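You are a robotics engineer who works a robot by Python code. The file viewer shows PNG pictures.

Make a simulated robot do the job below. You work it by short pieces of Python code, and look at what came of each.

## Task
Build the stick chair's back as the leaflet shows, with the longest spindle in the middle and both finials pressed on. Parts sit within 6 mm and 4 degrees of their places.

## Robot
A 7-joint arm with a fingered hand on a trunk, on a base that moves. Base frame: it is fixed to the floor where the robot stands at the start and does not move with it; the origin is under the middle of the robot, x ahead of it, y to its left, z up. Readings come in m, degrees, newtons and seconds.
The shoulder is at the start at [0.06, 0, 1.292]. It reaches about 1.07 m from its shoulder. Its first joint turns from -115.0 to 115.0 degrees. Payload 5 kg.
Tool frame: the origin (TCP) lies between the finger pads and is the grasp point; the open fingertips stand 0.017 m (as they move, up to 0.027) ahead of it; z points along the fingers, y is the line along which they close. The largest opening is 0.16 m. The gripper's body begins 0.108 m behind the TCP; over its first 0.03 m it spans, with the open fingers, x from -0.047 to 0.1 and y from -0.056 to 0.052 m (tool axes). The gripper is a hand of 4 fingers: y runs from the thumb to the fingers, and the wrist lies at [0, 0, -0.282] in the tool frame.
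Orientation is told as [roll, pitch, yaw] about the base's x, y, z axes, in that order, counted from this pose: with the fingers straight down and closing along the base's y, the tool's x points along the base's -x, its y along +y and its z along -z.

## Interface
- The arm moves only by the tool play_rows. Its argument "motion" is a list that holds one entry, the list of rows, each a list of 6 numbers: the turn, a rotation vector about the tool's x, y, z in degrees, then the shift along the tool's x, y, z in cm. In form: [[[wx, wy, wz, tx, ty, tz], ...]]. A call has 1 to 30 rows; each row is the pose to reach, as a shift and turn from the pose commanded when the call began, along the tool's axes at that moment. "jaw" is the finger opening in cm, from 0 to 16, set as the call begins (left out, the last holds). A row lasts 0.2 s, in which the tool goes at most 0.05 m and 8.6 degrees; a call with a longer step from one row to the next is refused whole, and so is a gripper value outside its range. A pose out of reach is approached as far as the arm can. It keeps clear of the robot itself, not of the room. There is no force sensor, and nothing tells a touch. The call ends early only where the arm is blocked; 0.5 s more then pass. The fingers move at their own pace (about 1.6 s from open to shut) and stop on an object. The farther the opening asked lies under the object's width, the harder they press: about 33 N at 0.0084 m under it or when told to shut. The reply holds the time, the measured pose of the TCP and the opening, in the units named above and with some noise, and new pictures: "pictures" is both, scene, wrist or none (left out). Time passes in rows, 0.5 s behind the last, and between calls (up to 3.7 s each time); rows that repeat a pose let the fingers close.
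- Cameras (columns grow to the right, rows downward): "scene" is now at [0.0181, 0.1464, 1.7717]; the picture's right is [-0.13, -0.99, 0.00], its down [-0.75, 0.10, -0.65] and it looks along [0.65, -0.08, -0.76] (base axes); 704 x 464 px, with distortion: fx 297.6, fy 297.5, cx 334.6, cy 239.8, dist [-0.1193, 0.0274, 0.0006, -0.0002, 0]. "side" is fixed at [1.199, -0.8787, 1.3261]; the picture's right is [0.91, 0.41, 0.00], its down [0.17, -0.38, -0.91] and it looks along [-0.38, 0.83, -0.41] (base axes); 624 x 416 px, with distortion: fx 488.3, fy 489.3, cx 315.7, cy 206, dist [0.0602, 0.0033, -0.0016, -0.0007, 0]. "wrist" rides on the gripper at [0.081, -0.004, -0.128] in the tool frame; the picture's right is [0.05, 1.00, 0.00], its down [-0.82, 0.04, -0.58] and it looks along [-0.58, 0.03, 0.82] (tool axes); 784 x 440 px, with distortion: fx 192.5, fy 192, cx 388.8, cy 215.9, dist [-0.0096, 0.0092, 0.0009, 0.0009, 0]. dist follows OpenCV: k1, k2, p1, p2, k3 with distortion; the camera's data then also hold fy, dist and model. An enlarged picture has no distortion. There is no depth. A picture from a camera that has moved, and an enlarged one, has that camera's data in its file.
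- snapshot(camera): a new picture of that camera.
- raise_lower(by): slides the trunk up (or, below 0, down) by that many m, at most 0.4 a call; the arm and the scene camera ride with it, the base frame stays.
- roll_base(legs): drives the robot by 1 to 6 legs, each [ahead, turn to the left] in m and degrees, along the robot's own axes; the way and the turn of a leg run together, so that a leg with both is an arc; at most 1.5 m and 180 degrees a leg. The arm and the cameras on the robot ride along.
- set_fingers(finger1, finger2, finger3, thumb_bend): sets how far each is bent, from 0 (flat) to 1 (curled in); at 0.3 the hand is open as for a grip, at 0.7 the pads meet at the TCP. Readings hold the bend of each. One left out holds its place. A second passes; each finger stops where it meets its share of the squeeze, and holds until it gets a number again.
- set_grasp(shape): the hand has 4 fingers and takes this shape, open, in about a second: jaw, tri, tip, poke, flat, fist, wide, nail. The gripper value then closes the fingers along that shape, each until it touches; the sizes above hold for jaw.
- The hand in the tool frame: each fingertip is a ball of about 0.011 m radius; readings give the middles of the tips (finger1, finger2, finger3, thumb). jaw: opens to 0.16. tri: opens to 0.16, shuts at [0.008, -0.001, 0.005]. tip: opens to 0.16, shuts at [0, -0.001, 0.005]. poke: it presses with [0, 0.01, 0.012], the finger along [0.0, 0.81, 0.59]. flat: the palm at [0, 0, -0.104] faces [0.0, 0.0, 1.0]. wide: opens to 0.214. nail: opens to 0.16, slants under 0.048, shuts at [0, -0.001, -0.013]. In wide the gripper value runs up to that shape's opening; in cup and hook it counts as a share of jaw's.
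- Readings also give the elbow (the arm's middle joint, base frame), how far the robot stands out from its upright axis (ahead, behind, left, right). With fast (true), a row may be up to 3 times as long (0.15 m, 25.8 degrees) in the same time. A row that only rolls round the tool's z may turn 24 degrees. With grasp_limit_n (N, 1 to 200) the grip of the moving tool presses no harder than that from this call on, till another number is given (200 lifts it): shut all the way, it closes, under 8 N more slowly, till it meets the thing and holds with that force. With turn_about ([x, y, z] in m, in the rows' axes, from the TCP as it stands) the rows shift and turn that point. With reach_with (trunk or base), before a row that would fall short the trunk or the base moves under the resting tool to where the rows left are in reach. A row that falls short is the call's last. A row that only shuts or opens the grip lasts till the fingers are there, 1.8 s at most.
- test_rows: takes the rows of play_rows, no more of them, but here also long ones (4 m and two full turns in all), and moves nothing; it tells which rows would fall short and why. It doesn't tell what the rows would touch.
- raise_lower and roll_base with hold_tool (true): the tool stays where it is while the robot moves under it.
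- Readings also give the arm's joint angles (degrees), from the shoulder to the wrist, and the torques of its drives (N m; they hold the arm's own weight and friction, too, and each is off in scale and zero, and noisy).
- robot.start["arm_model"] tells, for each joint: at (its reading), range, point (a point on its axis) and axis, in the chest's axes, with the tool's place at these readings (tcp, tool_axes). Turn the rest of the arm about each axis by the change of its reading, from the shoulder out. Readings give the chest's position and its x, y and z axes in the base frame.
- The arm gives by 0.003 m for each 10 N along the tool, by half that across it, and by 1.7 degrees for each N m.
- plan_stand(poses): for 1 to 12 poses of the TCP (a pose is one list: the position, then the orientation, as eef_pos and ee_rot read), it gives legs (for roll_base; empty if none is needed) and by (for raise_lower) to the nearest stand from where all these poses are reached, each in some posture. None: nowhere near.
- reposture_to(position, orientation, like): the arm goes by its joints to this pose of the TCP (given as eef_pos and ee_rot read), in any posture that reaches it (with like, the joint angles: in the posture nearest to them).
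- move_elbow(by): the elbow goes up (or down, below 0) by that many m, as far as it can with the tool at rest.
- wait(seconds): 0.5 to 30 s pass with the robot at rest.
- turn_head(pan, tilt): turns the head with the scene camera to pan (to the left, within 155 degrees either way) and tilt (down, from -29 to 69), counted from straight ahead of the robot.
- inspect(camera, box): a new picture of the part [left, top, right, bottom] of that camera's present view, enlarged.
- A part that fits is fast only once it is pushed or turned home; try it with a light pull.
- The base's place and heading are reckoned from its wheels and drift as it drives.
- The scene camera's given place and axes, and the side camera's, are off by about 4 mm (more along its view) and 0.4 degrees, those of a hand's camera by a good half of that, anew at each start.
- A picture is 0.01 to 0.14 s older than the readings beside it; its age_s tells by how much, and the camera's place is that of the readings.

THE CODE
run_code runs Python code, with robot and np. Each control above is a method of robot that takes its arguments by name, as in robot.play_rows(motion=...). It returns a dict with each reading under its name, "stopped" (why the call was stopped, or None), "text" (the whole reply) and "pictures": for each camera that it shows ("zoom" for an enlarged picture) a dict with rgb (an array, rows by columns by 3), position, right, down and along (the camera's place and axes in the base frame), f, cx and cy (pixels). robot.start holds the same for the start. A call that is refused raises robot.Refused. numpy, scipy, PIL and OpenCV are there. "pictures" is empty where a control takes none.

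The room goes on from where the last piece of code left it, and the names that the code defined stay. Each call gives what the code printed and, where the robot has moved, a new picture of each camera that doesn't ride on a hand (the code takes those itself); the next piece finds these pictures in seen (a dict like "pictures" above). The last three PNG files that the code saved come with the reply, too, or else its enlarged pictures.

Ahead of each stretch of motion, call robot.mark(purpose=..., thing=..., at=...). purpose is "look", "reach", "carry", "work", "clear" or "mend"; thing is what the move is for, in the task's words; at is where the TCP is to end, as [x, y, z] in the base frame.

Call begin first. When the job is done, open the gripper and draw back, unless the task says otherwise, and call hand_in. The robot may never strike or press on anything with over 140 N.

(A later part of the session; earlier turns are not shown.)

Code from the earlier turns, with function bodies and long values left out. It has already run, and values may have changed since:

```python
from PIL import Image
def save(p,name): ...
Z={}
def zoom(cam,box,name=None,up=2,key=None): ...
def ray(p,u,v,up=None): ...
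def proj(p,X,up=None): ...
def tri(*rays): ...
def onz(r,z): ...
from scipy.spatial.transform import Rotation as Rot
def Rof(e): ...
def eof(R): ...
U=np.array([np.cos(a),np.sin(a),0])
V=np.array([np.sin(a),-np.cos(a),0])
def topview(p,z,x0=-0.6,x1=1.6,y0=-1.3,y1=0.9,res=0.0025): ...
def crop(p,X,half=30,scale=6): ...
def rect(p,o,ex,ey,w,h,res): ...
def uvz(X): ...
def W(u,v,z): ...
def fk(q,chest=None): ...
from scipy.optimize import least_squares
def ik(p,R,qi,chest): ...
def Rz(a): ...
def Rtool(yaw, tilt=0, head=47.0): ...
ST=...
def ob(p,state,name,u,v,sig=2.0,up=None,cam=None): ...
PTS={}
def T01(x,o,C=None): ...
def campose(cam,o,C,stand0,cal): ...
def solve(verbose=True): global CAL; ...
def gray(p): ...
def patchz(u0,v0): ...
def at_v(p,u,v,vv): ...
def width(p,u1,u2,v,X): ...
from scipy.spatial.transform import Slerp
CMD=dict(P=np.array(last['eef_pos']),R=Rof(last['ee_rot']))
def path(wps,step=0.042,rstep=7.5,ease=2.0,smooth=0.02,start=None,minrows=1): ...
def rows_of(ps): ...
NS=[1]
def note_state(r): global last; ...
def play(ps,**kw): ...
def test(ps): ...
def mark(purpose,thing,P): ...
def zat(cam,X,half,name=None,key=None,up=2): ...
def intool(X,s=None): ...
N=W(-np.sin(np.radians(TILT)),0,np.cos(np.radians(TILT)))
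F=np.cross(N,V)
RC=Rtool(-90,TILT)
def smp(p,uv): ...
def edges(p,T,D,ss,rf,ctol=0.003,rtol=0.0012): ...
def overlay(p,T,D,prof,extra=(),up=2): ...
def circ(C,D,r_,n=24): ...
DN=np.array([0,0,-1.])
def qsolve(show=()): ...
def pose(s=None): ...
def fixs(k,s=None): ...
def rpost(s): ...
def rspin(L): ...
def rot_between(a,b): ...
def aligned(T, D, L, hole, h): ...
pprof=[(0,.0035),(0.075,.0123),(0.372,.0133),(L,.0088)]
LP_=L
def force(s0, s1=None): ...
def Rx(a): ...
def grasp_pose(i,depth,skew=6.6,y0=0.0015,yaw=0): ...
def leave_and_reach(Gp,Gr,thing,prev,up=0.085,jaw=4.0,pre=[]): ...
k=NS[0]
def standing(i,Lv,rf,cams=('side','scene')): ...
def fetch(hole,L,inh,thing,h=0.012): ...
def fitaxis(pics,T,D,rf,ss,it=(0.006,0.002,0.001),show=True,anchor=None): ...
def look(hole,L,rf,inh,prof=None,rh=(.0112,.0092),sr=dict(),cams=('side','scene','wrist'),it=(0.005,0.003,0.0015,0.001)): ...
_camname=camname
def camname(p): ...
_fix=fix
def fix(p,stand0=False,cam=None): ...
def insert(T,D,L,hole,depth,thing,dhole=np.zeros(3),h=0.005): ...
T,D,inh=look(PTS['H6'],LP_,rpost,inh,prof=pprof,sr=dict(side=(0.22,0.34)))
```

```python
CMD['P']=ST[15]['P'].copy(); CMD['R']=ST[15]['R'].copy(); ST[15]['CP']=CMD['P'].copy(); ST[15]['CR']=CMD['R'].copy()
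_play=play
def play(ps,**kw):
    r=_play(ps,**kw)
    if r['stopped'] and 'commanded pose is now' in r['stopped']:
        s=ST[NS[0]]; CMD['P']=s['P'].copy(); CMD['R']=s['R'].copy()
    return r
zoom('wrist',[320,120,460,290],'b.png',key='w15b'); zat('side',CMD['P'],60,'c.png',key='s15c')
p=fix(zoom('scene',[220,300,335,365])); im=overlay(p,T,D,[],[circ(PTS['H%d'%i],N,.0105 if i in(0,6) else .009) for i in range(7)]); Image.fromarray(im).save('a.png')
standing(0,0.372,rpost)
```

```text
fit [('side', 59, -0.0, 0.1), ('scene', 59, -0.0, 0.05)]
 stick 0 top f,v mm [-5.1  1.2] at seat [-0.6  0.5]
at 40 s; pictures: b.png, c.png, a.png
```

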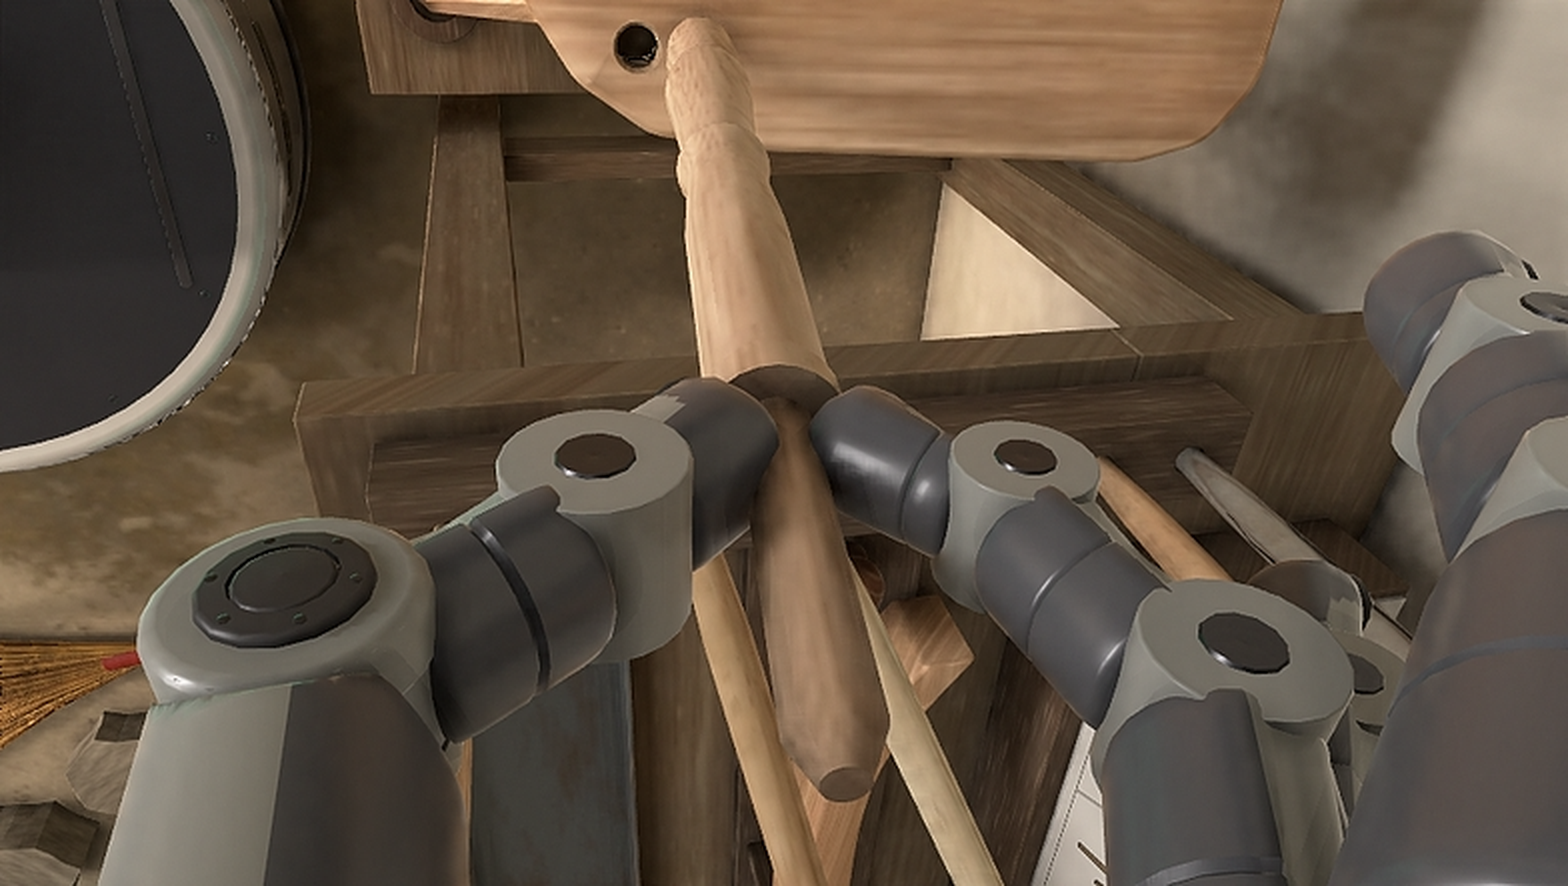

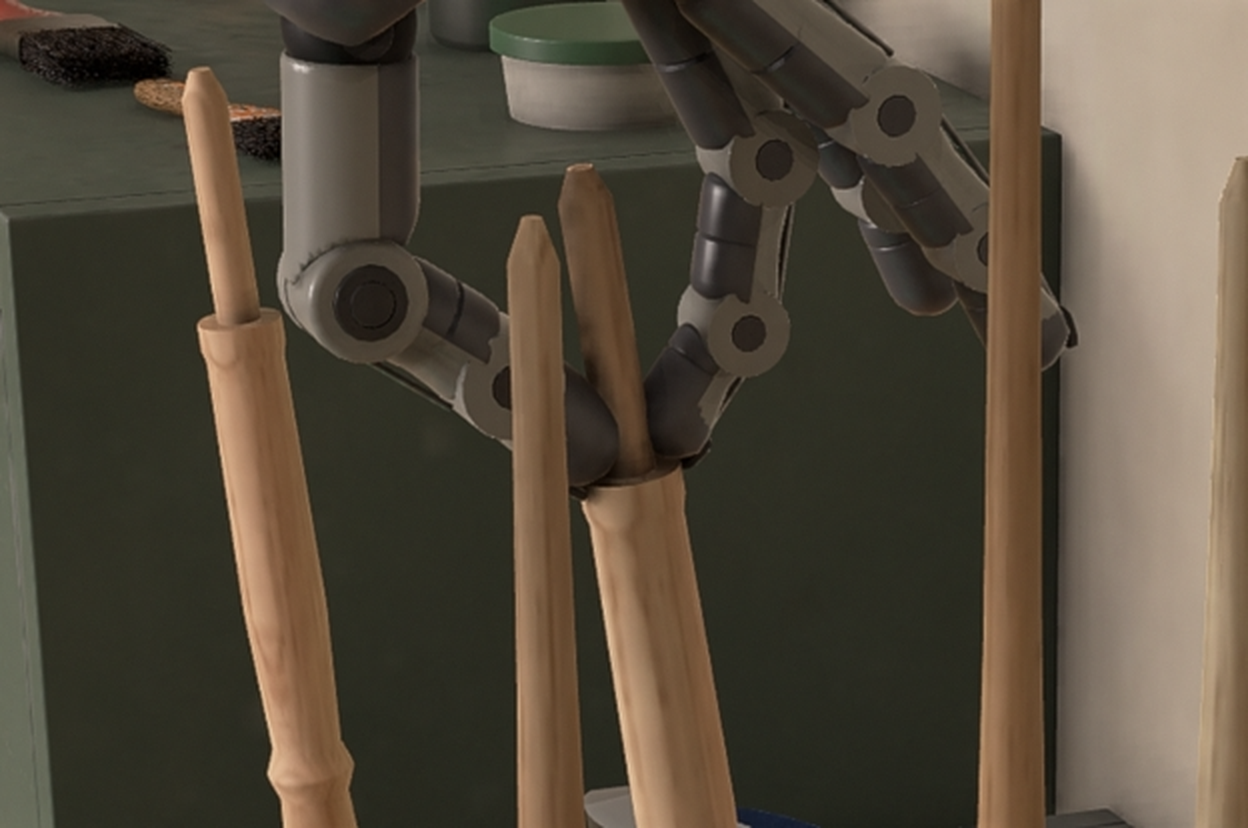

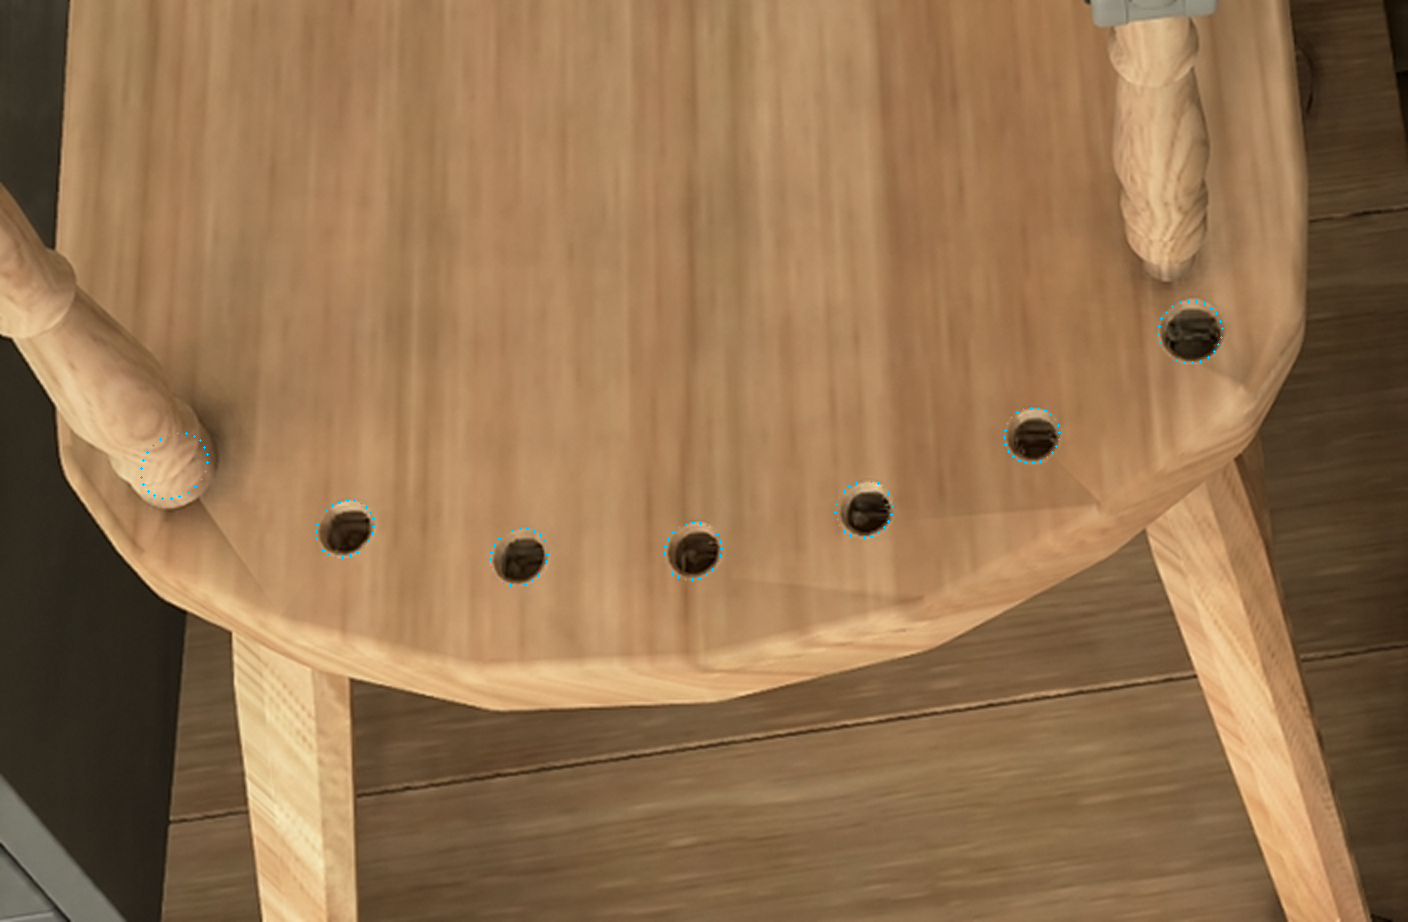

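```python
inh=(inh[0]-inh[1]*0.0015,inh[1]); T=T-D*0.0015
Pn,Rn=aligned(T,D,LP_,PTS['H6'],0.007)
mark("mend","second post",Pn)
r=play(path([(CMD['P']+N*0.008,None,0.005),(Pn,Rn,0.006)],ease=1.5,rstep=1.0))
T,D,inh=look(PTS['H6'],LP_,rpost,inh,prof=pprof,sr=dict(side=(0.22,0.34)),it=(0.008,0.005,0.003,0.0015,0.001))
zoom('wrist',[320,120,460,290],'b.png')
```

```text
st 16 t 42.4 stopped None uvz [0.5451 0.3265 1.0261] err mm [-1.2 -0.9 -1.9] deg [ 0.11 -0.32 -0.02] open 0.0081
  tips [[0.0307, 0.0935, 0.0044], [-0.0006, 0.0114, 0.0057], [-0.0297, 0.0947, 0.005], [0.0005, -0.013, 0.0023]] bend [0.28, 0.69, 0.27, 0.68] 
  q [-20.3, 24.2, 0.8, 127.2, -18.1, 21.6, 26.0] tq [1.11, -27.37, -0.3, -8.37, -0.02, -0.91, -0.3] chest z 1.2921
  fit [('side', 12, 0.52, 0.52), ('side', 25, -0.42, 0.44), ('scene', 33, 0.11, 0.21), ('scene', 33, -0.39, 0.39), ('wrist', 33, -0.09, 0.27), ('wrist', 64, 0.05, 0.14)]
  foot f,v,n mm [-6.07 -1.86  5.26] axis at seat [-6.15 -1.88] lean err deg f,v [0.87 0.18] in tool [-0.0021  0.006  -0.0592] [ 0.0028 -0.1161  0.9932]
at 42 s; pictures: scene, side, a.png, b.png
```

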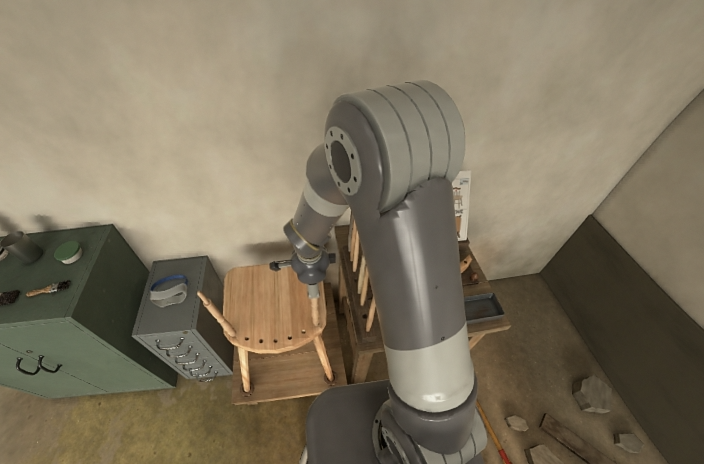

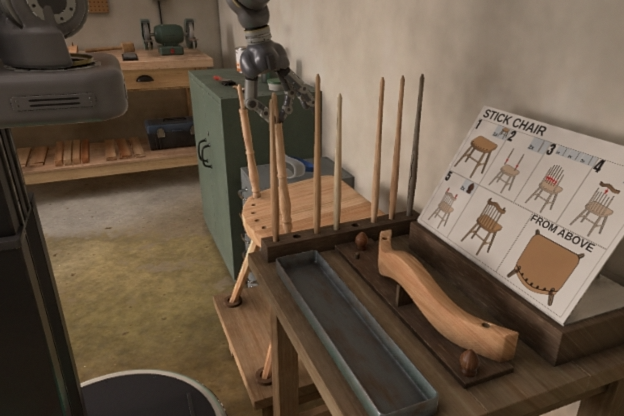

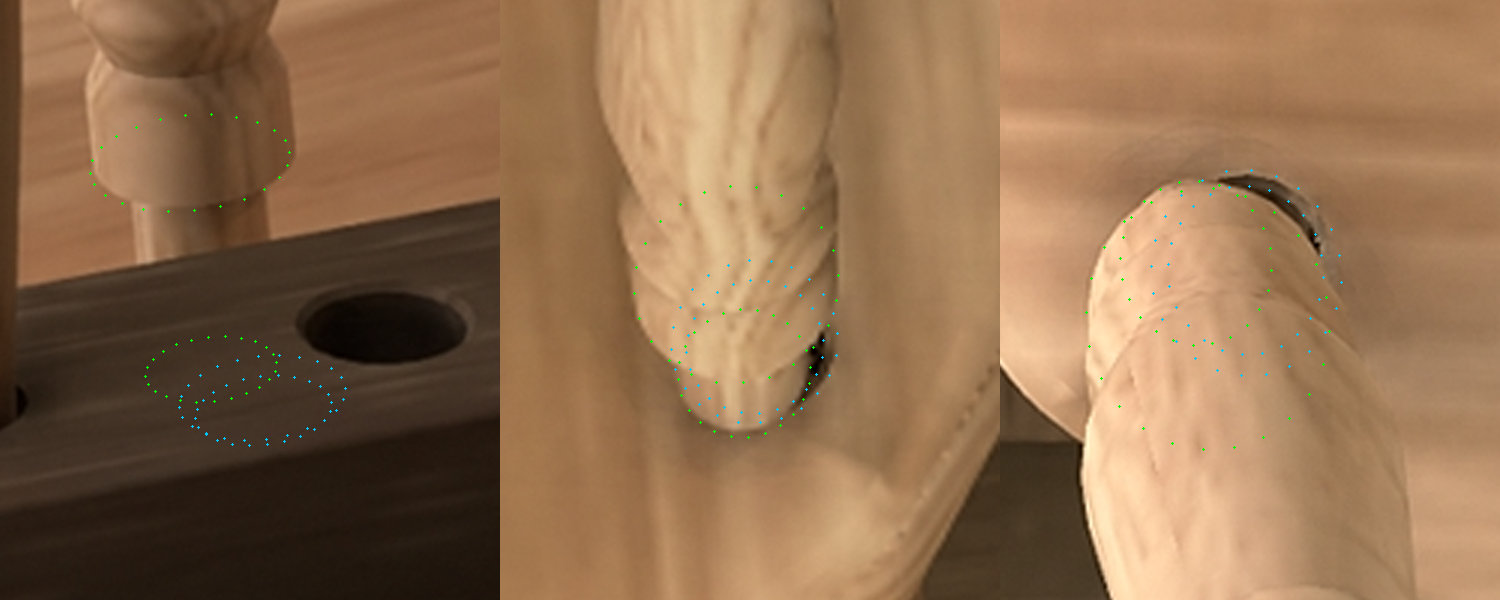

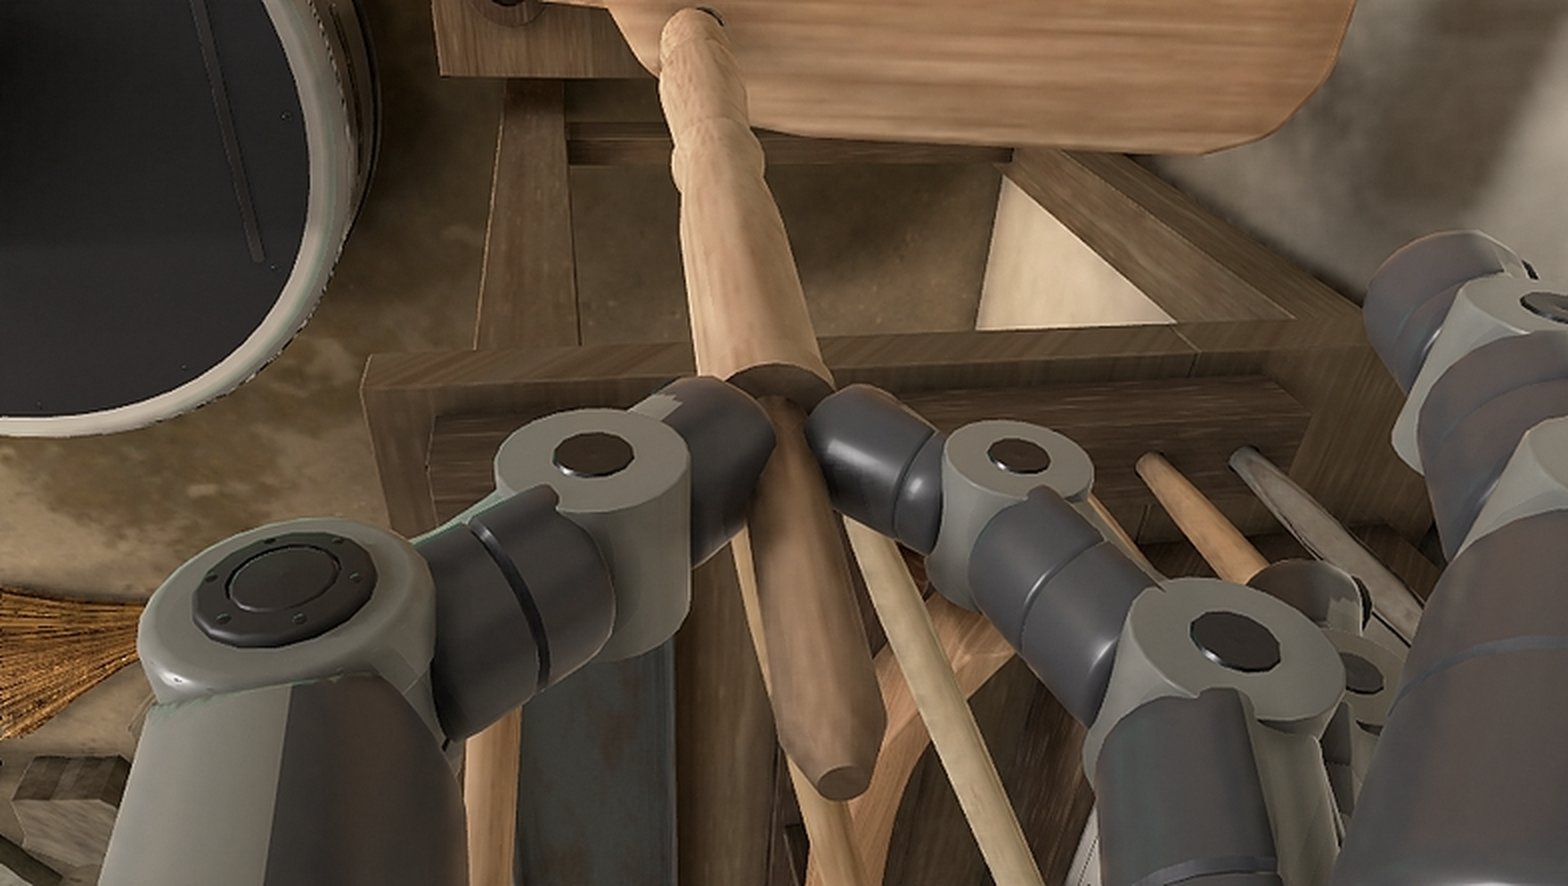

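```python
Ft=T+D*LP_; off=Ft-PTS['H6']; d=-(off@F)*F*0.85-(off@V)*V*0.9
r=play([(CMD['P']+d*0.5,CMD['R']),(CMD['P']+d,CMD['R'])])
T,D,inh=look(PTS['H6'],LP_,rpost,inh,prof=pprof,sr=dict(side=(0.22,0.34)))
```

```text
st 17 t 43.2 stopped None uvz [0.5494 0.3291 1.0251] err mm [-2.   0.  -3.4] deg [ 0.11 -0.42 -0.02] open 0.0081
  tips [[0.0307, 0.0935, 0.0044], [-0.0006, 0.0114, 0.0057], [-0.0297, 0.0947, 0.005], [0.0005, -0.013, 0.0023]] bend [0.28, 0.69, 0.27, 0.68] 
  q [-19.7, 24.7, 1.0, 126.4, -18.0, 22.0, 25.3] tq [0.89, -28.04, -0.26, -8.18, -0.11, -0.93, -0.3] chest z 1.2921
  fit [('side', 12, 0.79, 0.79), ('side', 25, 0.94, 0.94), ('scene', 33, 0.01, 0.17), ('scene', 33, -0.25, 0.36), ('wrist', 32, -0.05, 0.11), ('wrist', 64, 0.06, 0.1)]
  foot f,v,n mm [-1.93 -0.94  3.88] axis at seat [-2.   -0.96] lean err deg f,v [0.9  0.38] in tool [-0.0018  0.006  -0.0592] [ 0.0063 -0.1149  0.9934]
at 43 s; pictures: scene, side, a.png
```

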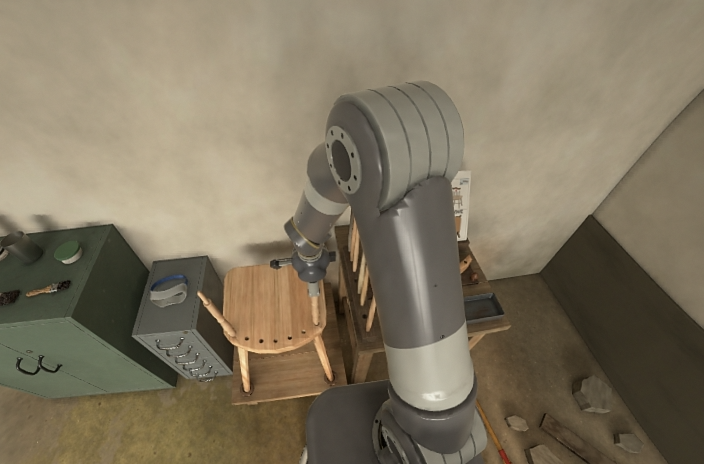

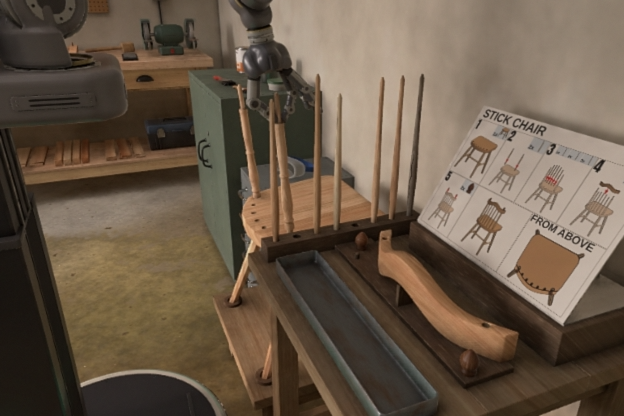

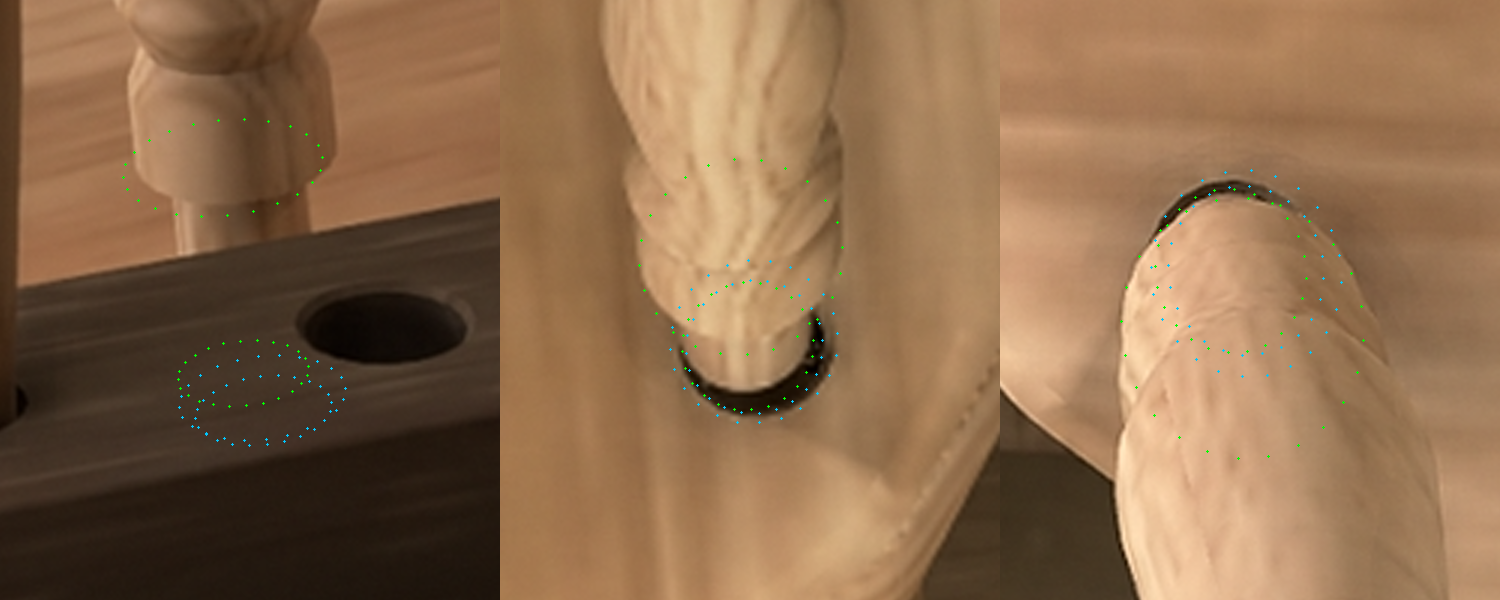

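```python
mark("work","second post",CMD['P']-N*0.040)
P1=CMD['P']+V*0.0009
r=play([(P1-N*0.002,CMD['R']),(P1-N*0.005,CMD['R']),(P1-N*0.009,CMD['R']),(P1-N*0.013,CMD['R'])]); force(17)
T,D,inh=look(PTS['H6'],LP_,rpost,inh,prof=pprof,sr=dict(side=(0.22,0.34)))
```

```text
st 18 t 44.2 stopped None uvz [0.5513 0.3296 1.0139] err mm [-1.4 -0.4 -1.6] deg [ 0.11 -0.32 -0.02] open 0.0081
  tips [[0.0307, 0.0935, 0.0044], [-0.0006, 0.0114, 0.0057], [-0.0297, 0.0947, 0.005], [0.0005, -0.013, 0.0023]] bend [0.28, 0.69, 0.27, 0.68] 
  q [-20.0, 26.4, 0.4, 126.2, -17.9, 20.1, 26.1] tq [1.88, -29.2, -0.23, -8.04, 0.0, -0.66, -0.35] chest z 1.2921
  give f,v,n mm [ 0.8 -0.4  1.7] dtq [ 0.99 -1.16  0.03  0.14  0.11  0.27 -0.05]
  fit [('side', 15, 0.61, 0.61), ('side', 25, 0.31, 0.31), ('scene', 32, 0.01, 0.29), ('scene', 32, -0.34, 0.37), ('wrist', 32, -0.06, 0.16), ('wrist', 63, 0.06, 0.1)]
  foot f,v,n mm [-0.45  0.59 -7.45] axis at seat [-0.35  0.61] lean err deg f,v [0.77 0.2 ] in tool [-0.0015  0.006  -0.0592] [ 0.003  -0.1145  0.9934]
at 44 s; pictures: scene, side, a.png
```

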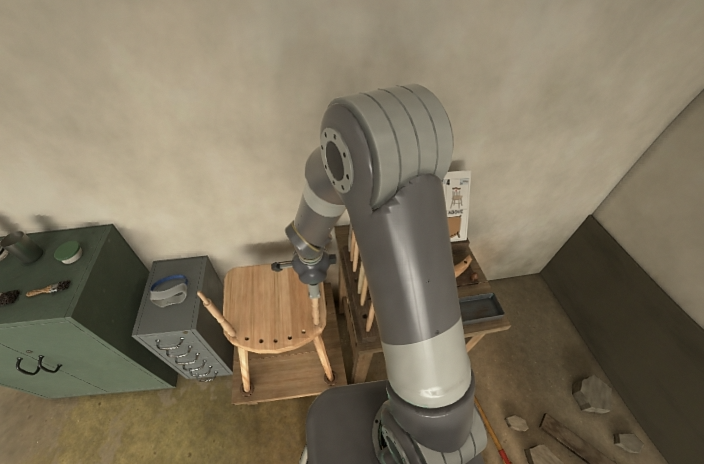

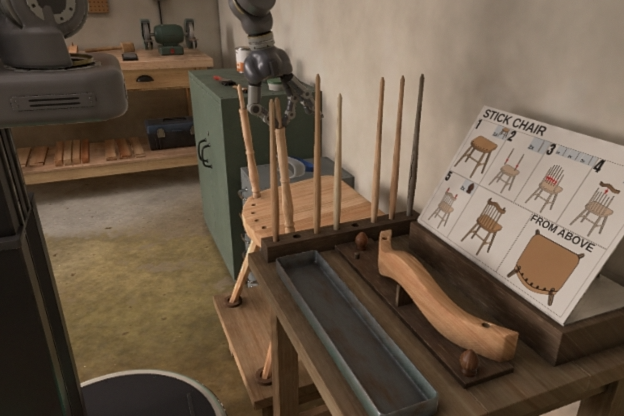

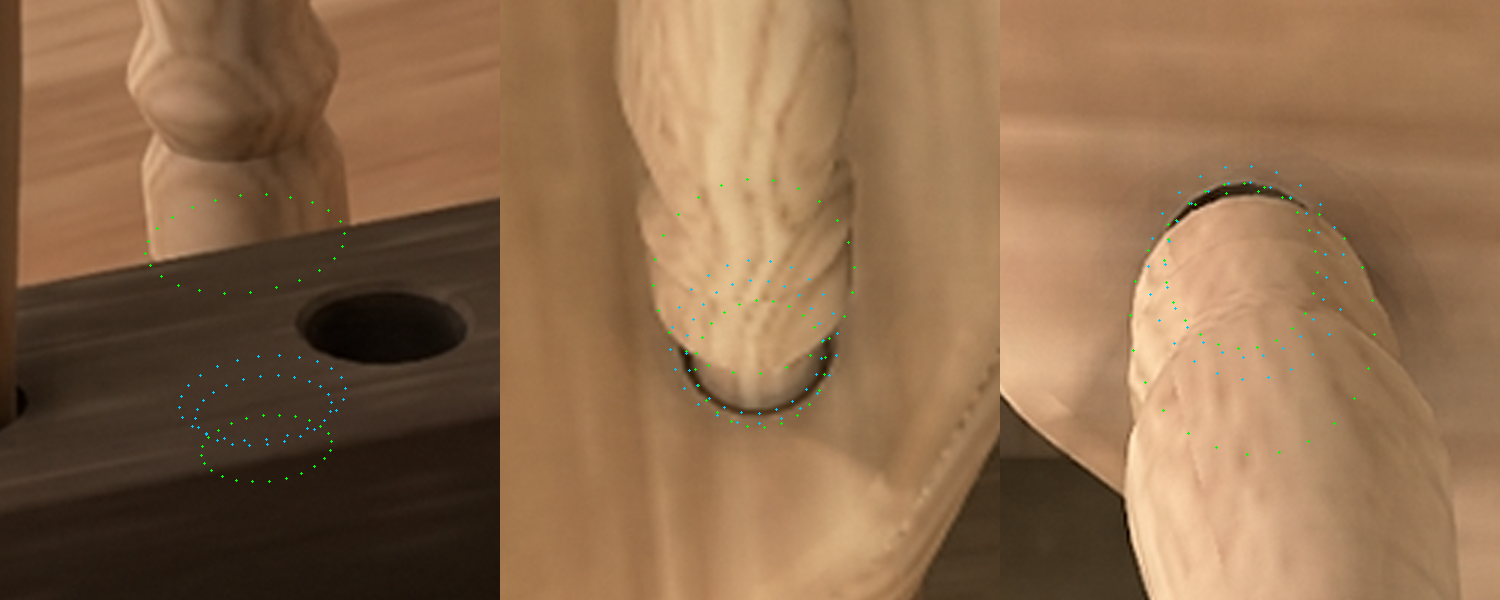

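```python
for k in ('c1_seat','c5','c6','c7','c14','c16','c17','c18'): print(k,Z[k]['position'],Z[k]['along'],Z[k]['right'])
def home(T,D,L,hole,depth):
    s0=NS[0]; Ft=T+D*L; X=T+D*((hole-T)@N/(D@N)); dR=rot_between(D,-N); n=(Ft-hole)@N
    Pn=X+dR@(CMD['P']-X)-N*(depth+n); Rn=dR@CMD['R']
    mid=X+dR@(CMD['P']-X)-N*0.008
    r=play(path([(mid,Rn,0.006),(Pn,Rn,0.008)],ease=1.0)); force(s0); return r
r=home(T,D,LP_,PTS['H6'],0.035)
T,D,inh=look(PTS['H6'],LP_,rpost,inh,prof=pprof,sr=dict(side=(0.22,0.34)))
```

```text
c1_seat [ 0.2773 -0.1775  1.7717] [ 0.5104  0.4102 -0.7558] [ 0.6266 -0.7793  0.0001]
c5 [ 0.277  -0.1772  1.7716] [ 0.5106  0.4101 -0.7558] [ 0.6265 -0.7794  0.0004]
c6 [ 0.2772 -0.1775  1.7717] [ 0.5106  0.4101 -0.7557] [ 0.6265 -0.7795  0.0002]
c7 [ 0.2771 -0.1785  1.7719] [ 0.5106  0.4106 -0.7554] [ 0.6265 -0.7794 -0.0002]
c14 [ 0.2772 -0.1777  1.7717] [ 0.5105  0.4103 -0.7557] [ 0.6265 -0.7794  0.0001]
c16 [ 0.2772 -0.1773  1.7716] [ 0.5105  0.4101 -0.7558] [ 0.6265 -0.7794  0.0003]
c17 [ 0.2773 -0.1774  1.7716] [ 0.5105  0.4101 -0.7558] [ 0.6265 -0.7794  0.0002]
c18 [ 0.2775 -0.1771  1.7716] [ 0.5104  0.41   -0.7559] [ 0.6265 -0.7794  0.0003]
st 19 t 45.4 stopped None uvz [0.5492 0.3281 0.9888] err mm [-1.4 -0.7  1.1] deg [ 0.2  -0.49 -0.  ] open 0.0081
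  tips [[0.0307, 0.0935, 0.0044], [-0.0002, 0.0128, 0.0064], [-0.0297, 0.0947, 0.005], [0.0005, -0.013, 0.0023]] bend [0.28, 0.69, 0.27, 0.68] 
  q [-22.4, 29.7, -1.7, 126.8, -17.8, 15.0, 29.4] tq [1.2, -23.05, -0.65, -5.06, 0.08, -0.41, -0.3] chest z 1.2931
  give f,v,n mm [ 0.2 -0.3  2.7] dtq [-0.68  6.15 -0.42  2.98  0.08  0.25  0.05]
  fit [('side', 21, 0.61, 0.61), ('side', 25, 0.26, 0.26), ('scene', 28, 0.17, 0.43), ('scene', 28, -0.4, 0.45), ('wrist', 31, -0.01, 0.06), ('wrist', 59, 0.09, 0.1)]
  foot f,v,n mm [ -0.04   0.06 -32.3 ] axis at seat [-0.07  0.1 ] lean err deg f,v [-0.07  0.07] in tool [-0.0017  0.0054 -0.0593] [ 0.0024 -0.1103  0.9939]
at 45 s; pictures: scene, side, a.png
```

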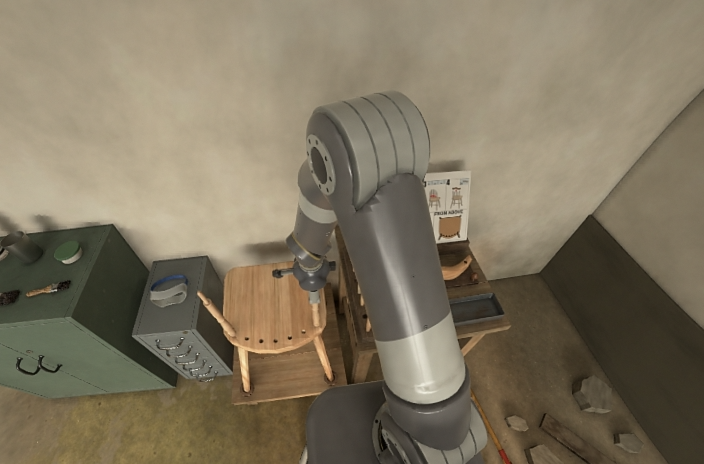

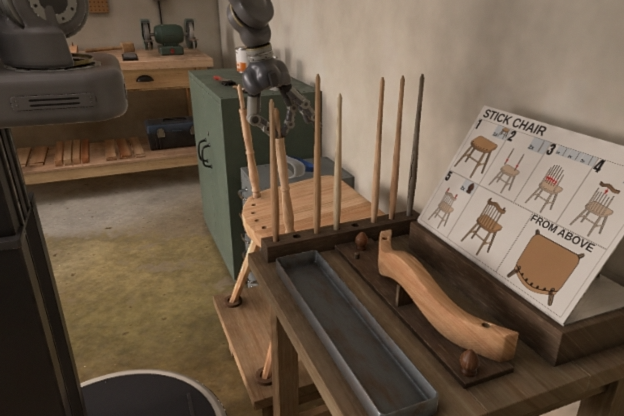

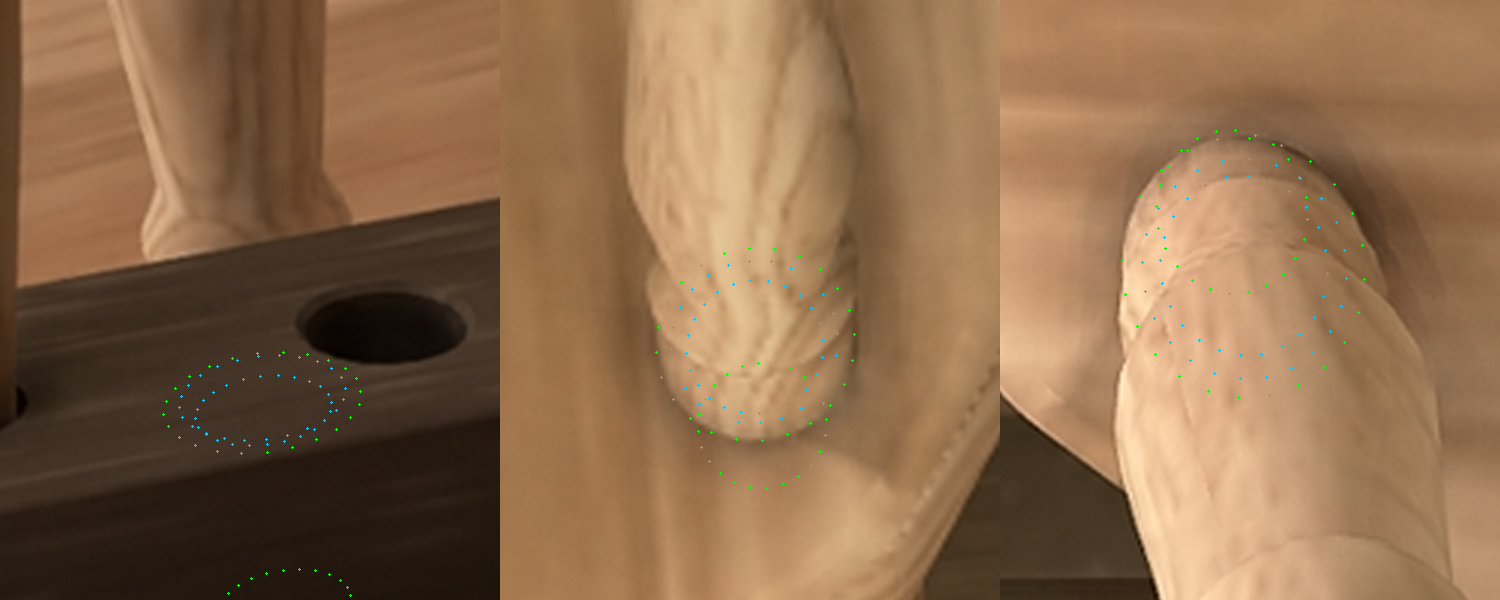

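```python
def leave_and_reach(Gp,Gr,thing,prev,up=0.085,jaw=3.5,ztop=1.19,relax=0.002):
    P0=CMD['P']+N*relax; R0_=CMD['R'].copy()
    mark("clear",prev,P0+N*up)
    play([(P0,R0_)],jaw=jaw)
    top=np.array([Gp[0],Gp[1],max(ztop,Gp[2]+0.06)])
    mid=top-V*0.11; mid[2]-=0.005
    mark("reach",thing,Gp)
    ps=path([(P0+N*up,R0_,0.03),(mid,Gr,0.046),(top,Gr,0.04),(Gp+[0,0,.03],Gr,0.03),(Gp,Gr,0.018)],rstep=8)
    t=robot.test_rows(motion=[rows_of(ps)]); assert 'every row is in reach' in t['text'],t['text']
    return play(ps)
def check_grasp(i,depth):
    k=NS[0]; zoom('wrist',[320,120,460,290],key='w%d'%k); zat('side',CMD['P']+[0,0,.01],50,key='s%d'%k)
    X=PTS['T%d'%i]; ims=[]
    for q in ('w%d'%k,'s%d'%k):
        p=fixs(q); P_,R_=pose(); ims.append(overlay(p,X,DN,[(0,.0025),(depth,.0053)],[P_+ST[k]['tips'][[1,3]]@R_.T],up=2))
    Image.fromarray(np.hstack([ims[0][50:850,400:1200],ims[1][:800,250:1000]])).save('b.png'); print('stick in tool mm',intool(X-[0,0,depth])*1000)
DEP=0.024
Gp,Gr=grasp_pose(3,DEP,y0=0.0005)
r=leave_and_reach(Gp,Gr,"short spindle","second post")
check_grasp(3,DEP)
standing(6,0.372,rpost,cams=('side','scene'))
```

```text
st 20 t 46.1 stopped None uvz [0.5485 0.3274 0.9892] err mm [-1.9 -1.5 -0.5] deg [ 0.2  -0.59 -0.  ] open 0.0122
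  tips [[0.0307, 0.0935, 0.0044], [0.0006, 0.0158, 0.0069], [-0.0297, 0.0947, 0.005], [0.0, -0.0151, 0.0002]] bend [0.28, 0.67, 0.27, 0.67] 
  q [-22.5, 29.6, -1.7, 126.9, -17.8, 15.2, 29.4] tq [1.74, -26.74, -0.38, -6.29, 0.05, -0.79, -0.37] chest z 1.2928
st 21 t 51.4 stopped None uvz [0.632  0.5035 1.0874] err mm [-1.8 -0.2 -3.5] deg [ 0.1 -0.5 -0. ] open 0.0347
  tips [[0.0302, 0.1248, -0.0145], [-0.0004, 0.0282, 0.007], [-0.0294, 0.1242, -0.0145], [-0.0004, -0.0303, 0.0038]] bend [0.01, 0.61, 0.01, 0.61] 
  q [23.3, 31.5, 21.9, 103.6, -21.2, 56.1, -105.7] tq [1.38, -33.02, 2.31, -9.94, 0.28, -0.06, -0.32] chest z 1.2923
stick in tool mm [-1.8518  0.7394  1.4662]
  fit [('side', 59, -0.01, 0.29), ('scene', 59, 0.01, 0.16)]
 stick 6 top f,v mm [-0.7 -0.2] at seat [-0.1 -0.6]
at 51 s; pictures: scene, side, b.png
```

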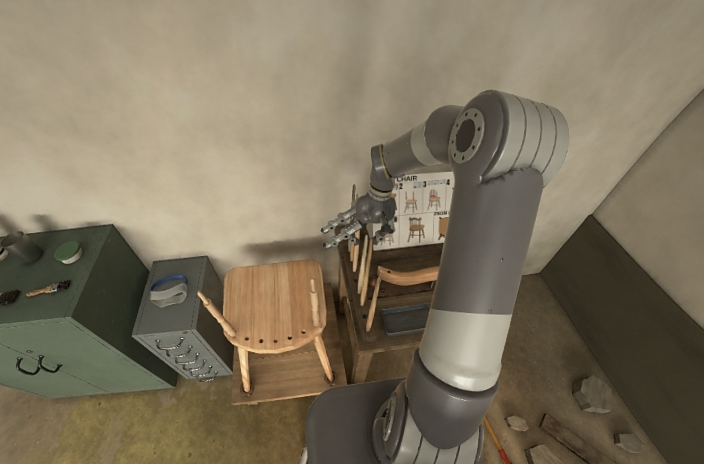

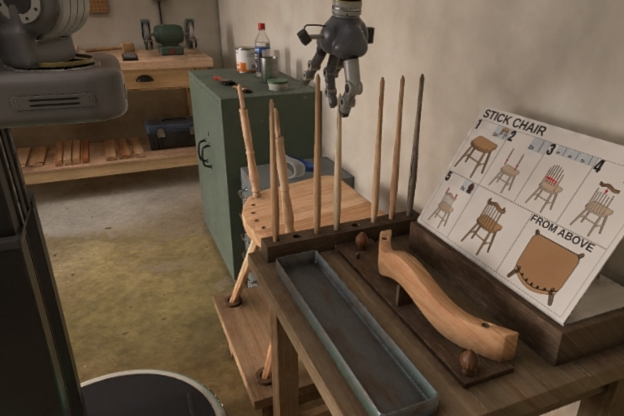

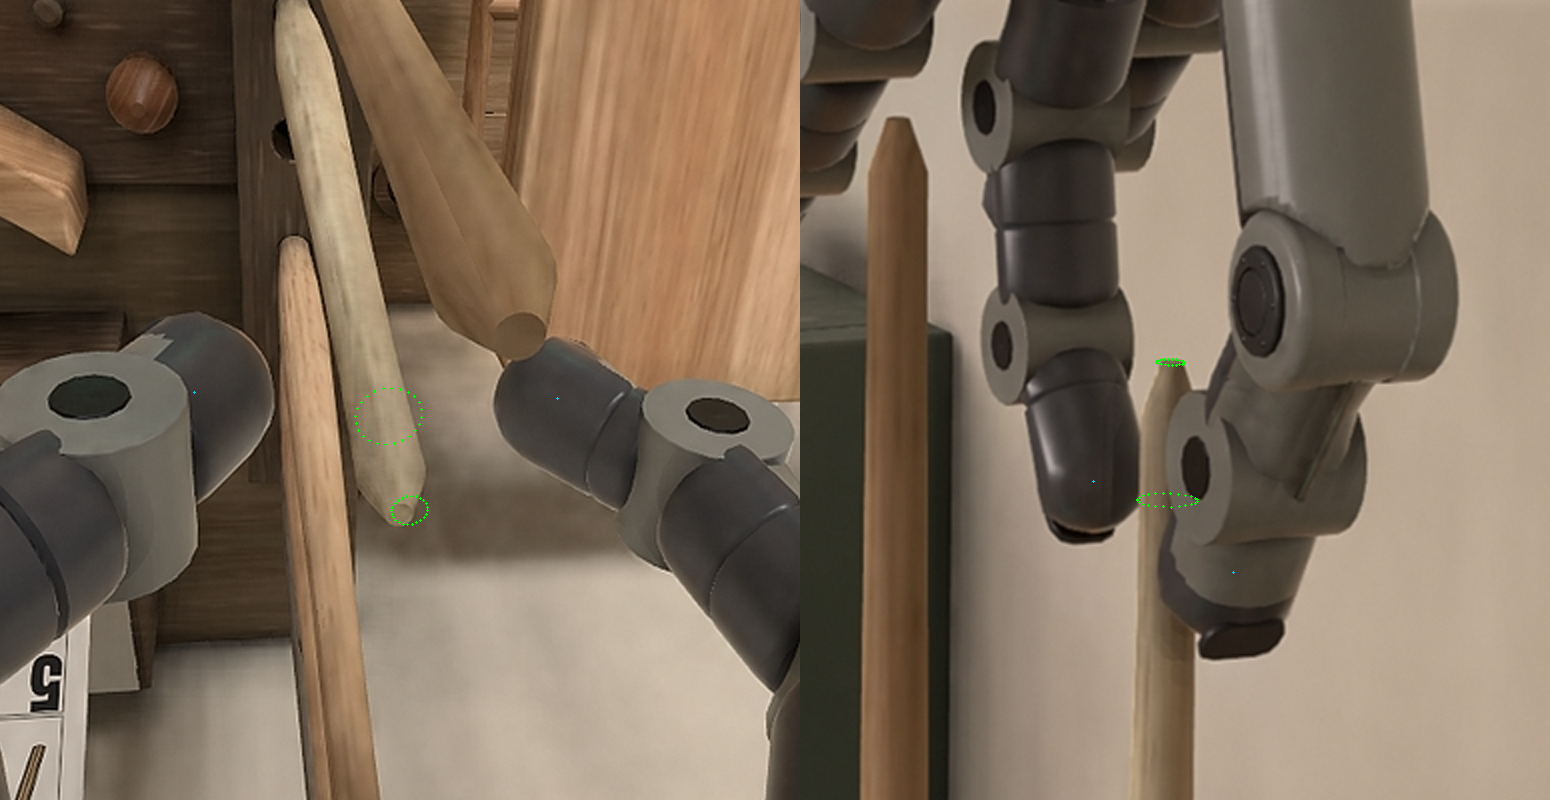

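```python
dR=Rot.from_rotvec(np.radians(-0.38)*V+np.radians(0.1)*U).as_matrix()
CMD['P']=CMD['P']+W(-0.0015,-0.0003,-0.0028); CMD['R']=dR@CMD['R']
def close_on(i,y0=0.0005,dx=0.):
    X=PTS['T%d'%i]; x=intool(X-[0,0,DEP+0.002])
    d=CMD['R']@np.array([x[0]+dx,0,0]) if abs(x[0]+dx)>0.0007 else 0
    r=play([(CMD['P']+d,CMD['R'])],jaw=0) if np.isscalar(d) else play([(CMD['P']+d,CMD['R'])]*3,jaw=0)
    P_,R_=pose(); tp=ST[NS[0]]['tips']; c=(tp[1]+tp[3])/2+[0,0.0012,0]; dep=X[2]-(P_+R_@c)[2]
    Dt=np.array([-0.003,-0.118,0.993]); Dt/=np.linalg.norm(Dt)
    print('depth',dep); return (c-Dt*dep,Dt)
def carry(hole,L,inh,thing,side=+1,h=0.010):
    P0=CMD['P'].copy();R0_=CMD['R'].copy()
    Rt=rot_between(RC@inh[1],-N)@RC; Pt=hole+N*h-Rt@(inh[0]+inh[1]*L)
    up=P0+[0,0,0.06]; fr=Slerp([0,1],Rot.from_matrix([R0_,Rt]))
    ab=Pt+N*max(0.02,1.088-Pt[2])
    u0=P0@U; uo=max(u0-0.02,0.645) if side>0 else min(u0,0.475)
    out=W(uo,0.41,max(up[2],1.14))
    pre=W(0.615 if side>0 else 0.468,ab@V+0.012,ab[2]+0.02)
    wps=[(P0+[0,0,.035],R0_,0.018),(up,R0_,0.025),(out,fr(0.3).as_matrix(),0.035)]
    if side>0 and hole@V<0.24: wps.append((W(0.635,0.29,1.125),fr(0.7).as_matrix(),0.04))
    wps+=[(pre,Rt,0.04),(ab,Rt,0.03),(Pt+N*0.015,Rt,0.022),(Pt,Rt,0.010)]
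    ps=path(wps,ease=2.0,rstep=8)
    # clearance of the carried stick from all that stands
    worst=(9,)
    for P_,R_ in ps:
        A_=P_+R_@inh[0]; pts=A_+np.outer(np.linspace(0,L,40),R_@inh[1])
        for n,(a,b,r_) in STAND.items():
            t=np.clip((pts-a)@(b-a)/((b-a)@(b-a)),0,1); dd=np.linalg.norm(pts-a-np.outer(t,b-a),axis=1).min()-r_-0.009
            worst=min(worst,(dd,n))
    print('rows',len(ps),'least clearance',worst); assert worst[0]>0.012
    t=robot.test_rows(motion=[rows_of(ps[:30])]); assert 'every row is in reach' in t['text'],t['text']
    mark("carry",thing,Pt-N*(h+0.032)); return play(ps)
STAND={'r%d'%i:(PTS['T%d'%i].copy(),PTS['T%d'%i]-[0,0,.33],.009) for i in (0,2,5,6,7)}
STAND.update({'h%d'%i:(PTS['H%d'%i],PTS['H%d'%i]+N*.372,.014) for i in (0,6)})
LS,LM,LL=0.357,0.3845,0.401
inh=close_on(3)
r=carry(PTS['H1'],LS,inh,"short spindle",h=0.014)
T,D,inh=look(PTS['H1'],LS,rspin(LS),inh,rh=(.009,.0075),it=(0.012,0.006,0.003,0.0015,0.001))
zoom('wrist',[320,120,460,290],'b.png')
```

```text
st 22 t 52.4 stopped None uvz [0.6341 0.5034 1.087 ] err mm [-0.2 -0.  -1.1] deg [-0.   -0.02 -0.  ] open 0.008
  tips [[0.0302, 0.1248, -0.0145], [0.0, 0.0125, 0.0057], [-0.0294, 0.1242, -0.0145], [-0.0001, -0.0189, 0.0041]] bend [0.01, 0.69, 0.01, 0.67] 
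  q [23.2, 31.7, 21.9, 103.2, -21.3, 56.2, -105.7] tq [1.13, -32.71, 2.37, -10.23, 0.25, 0.05, -0.3] chest z 1.2923
depth 0.02811411793554419
rows 26 least clearance (np.float64(0.03310187359357332), 'r2')
st 23 t 57.9 stopped None uvz [0.518  0.0557 1.0208] err mm [ 0.1  0.2 -1.2] deg [-0.17 -0.28 -0.13] open 0.0052
  tips [[0.0302, 0.0944, 0.0052], [-0.0002, 0.0115, 0.0067], [-0.0304, 0.0935, 0.0046], [-0.001, -0.0168, 0.0038]] bend [0.28, 0.7, 0.28, 0.68] 
  q [-50.9, 37.9, -1.4, 102.2, -24.5, 38.3, 51.1] tq [1.17, -36.74, -0.75, -9.61, -0.15, -0.7, -0.28] chest z 1.2923
  fit [('side', 28, 0.07, 0.09), ('side', 84, 0.18, 0.55), ('scene', 43, 0.0, 0.05), ('scene', 43, -0.05, 0.05), ('wrist', 51, -0.1, 0.1), ('wrist', 84, 0.09, 0.1)]
  foot f,v,n mm [ 0.7   2.66 12.77] axis at seat [0.72 2.74] lean err deg f,v [-0.09 -0.34] in tool [-0.0004  0.0014 -0.023 ] [-0.0058 -0.1116  0.9937]
at 58 s; pictures: scene, side, a.png, b.png
```

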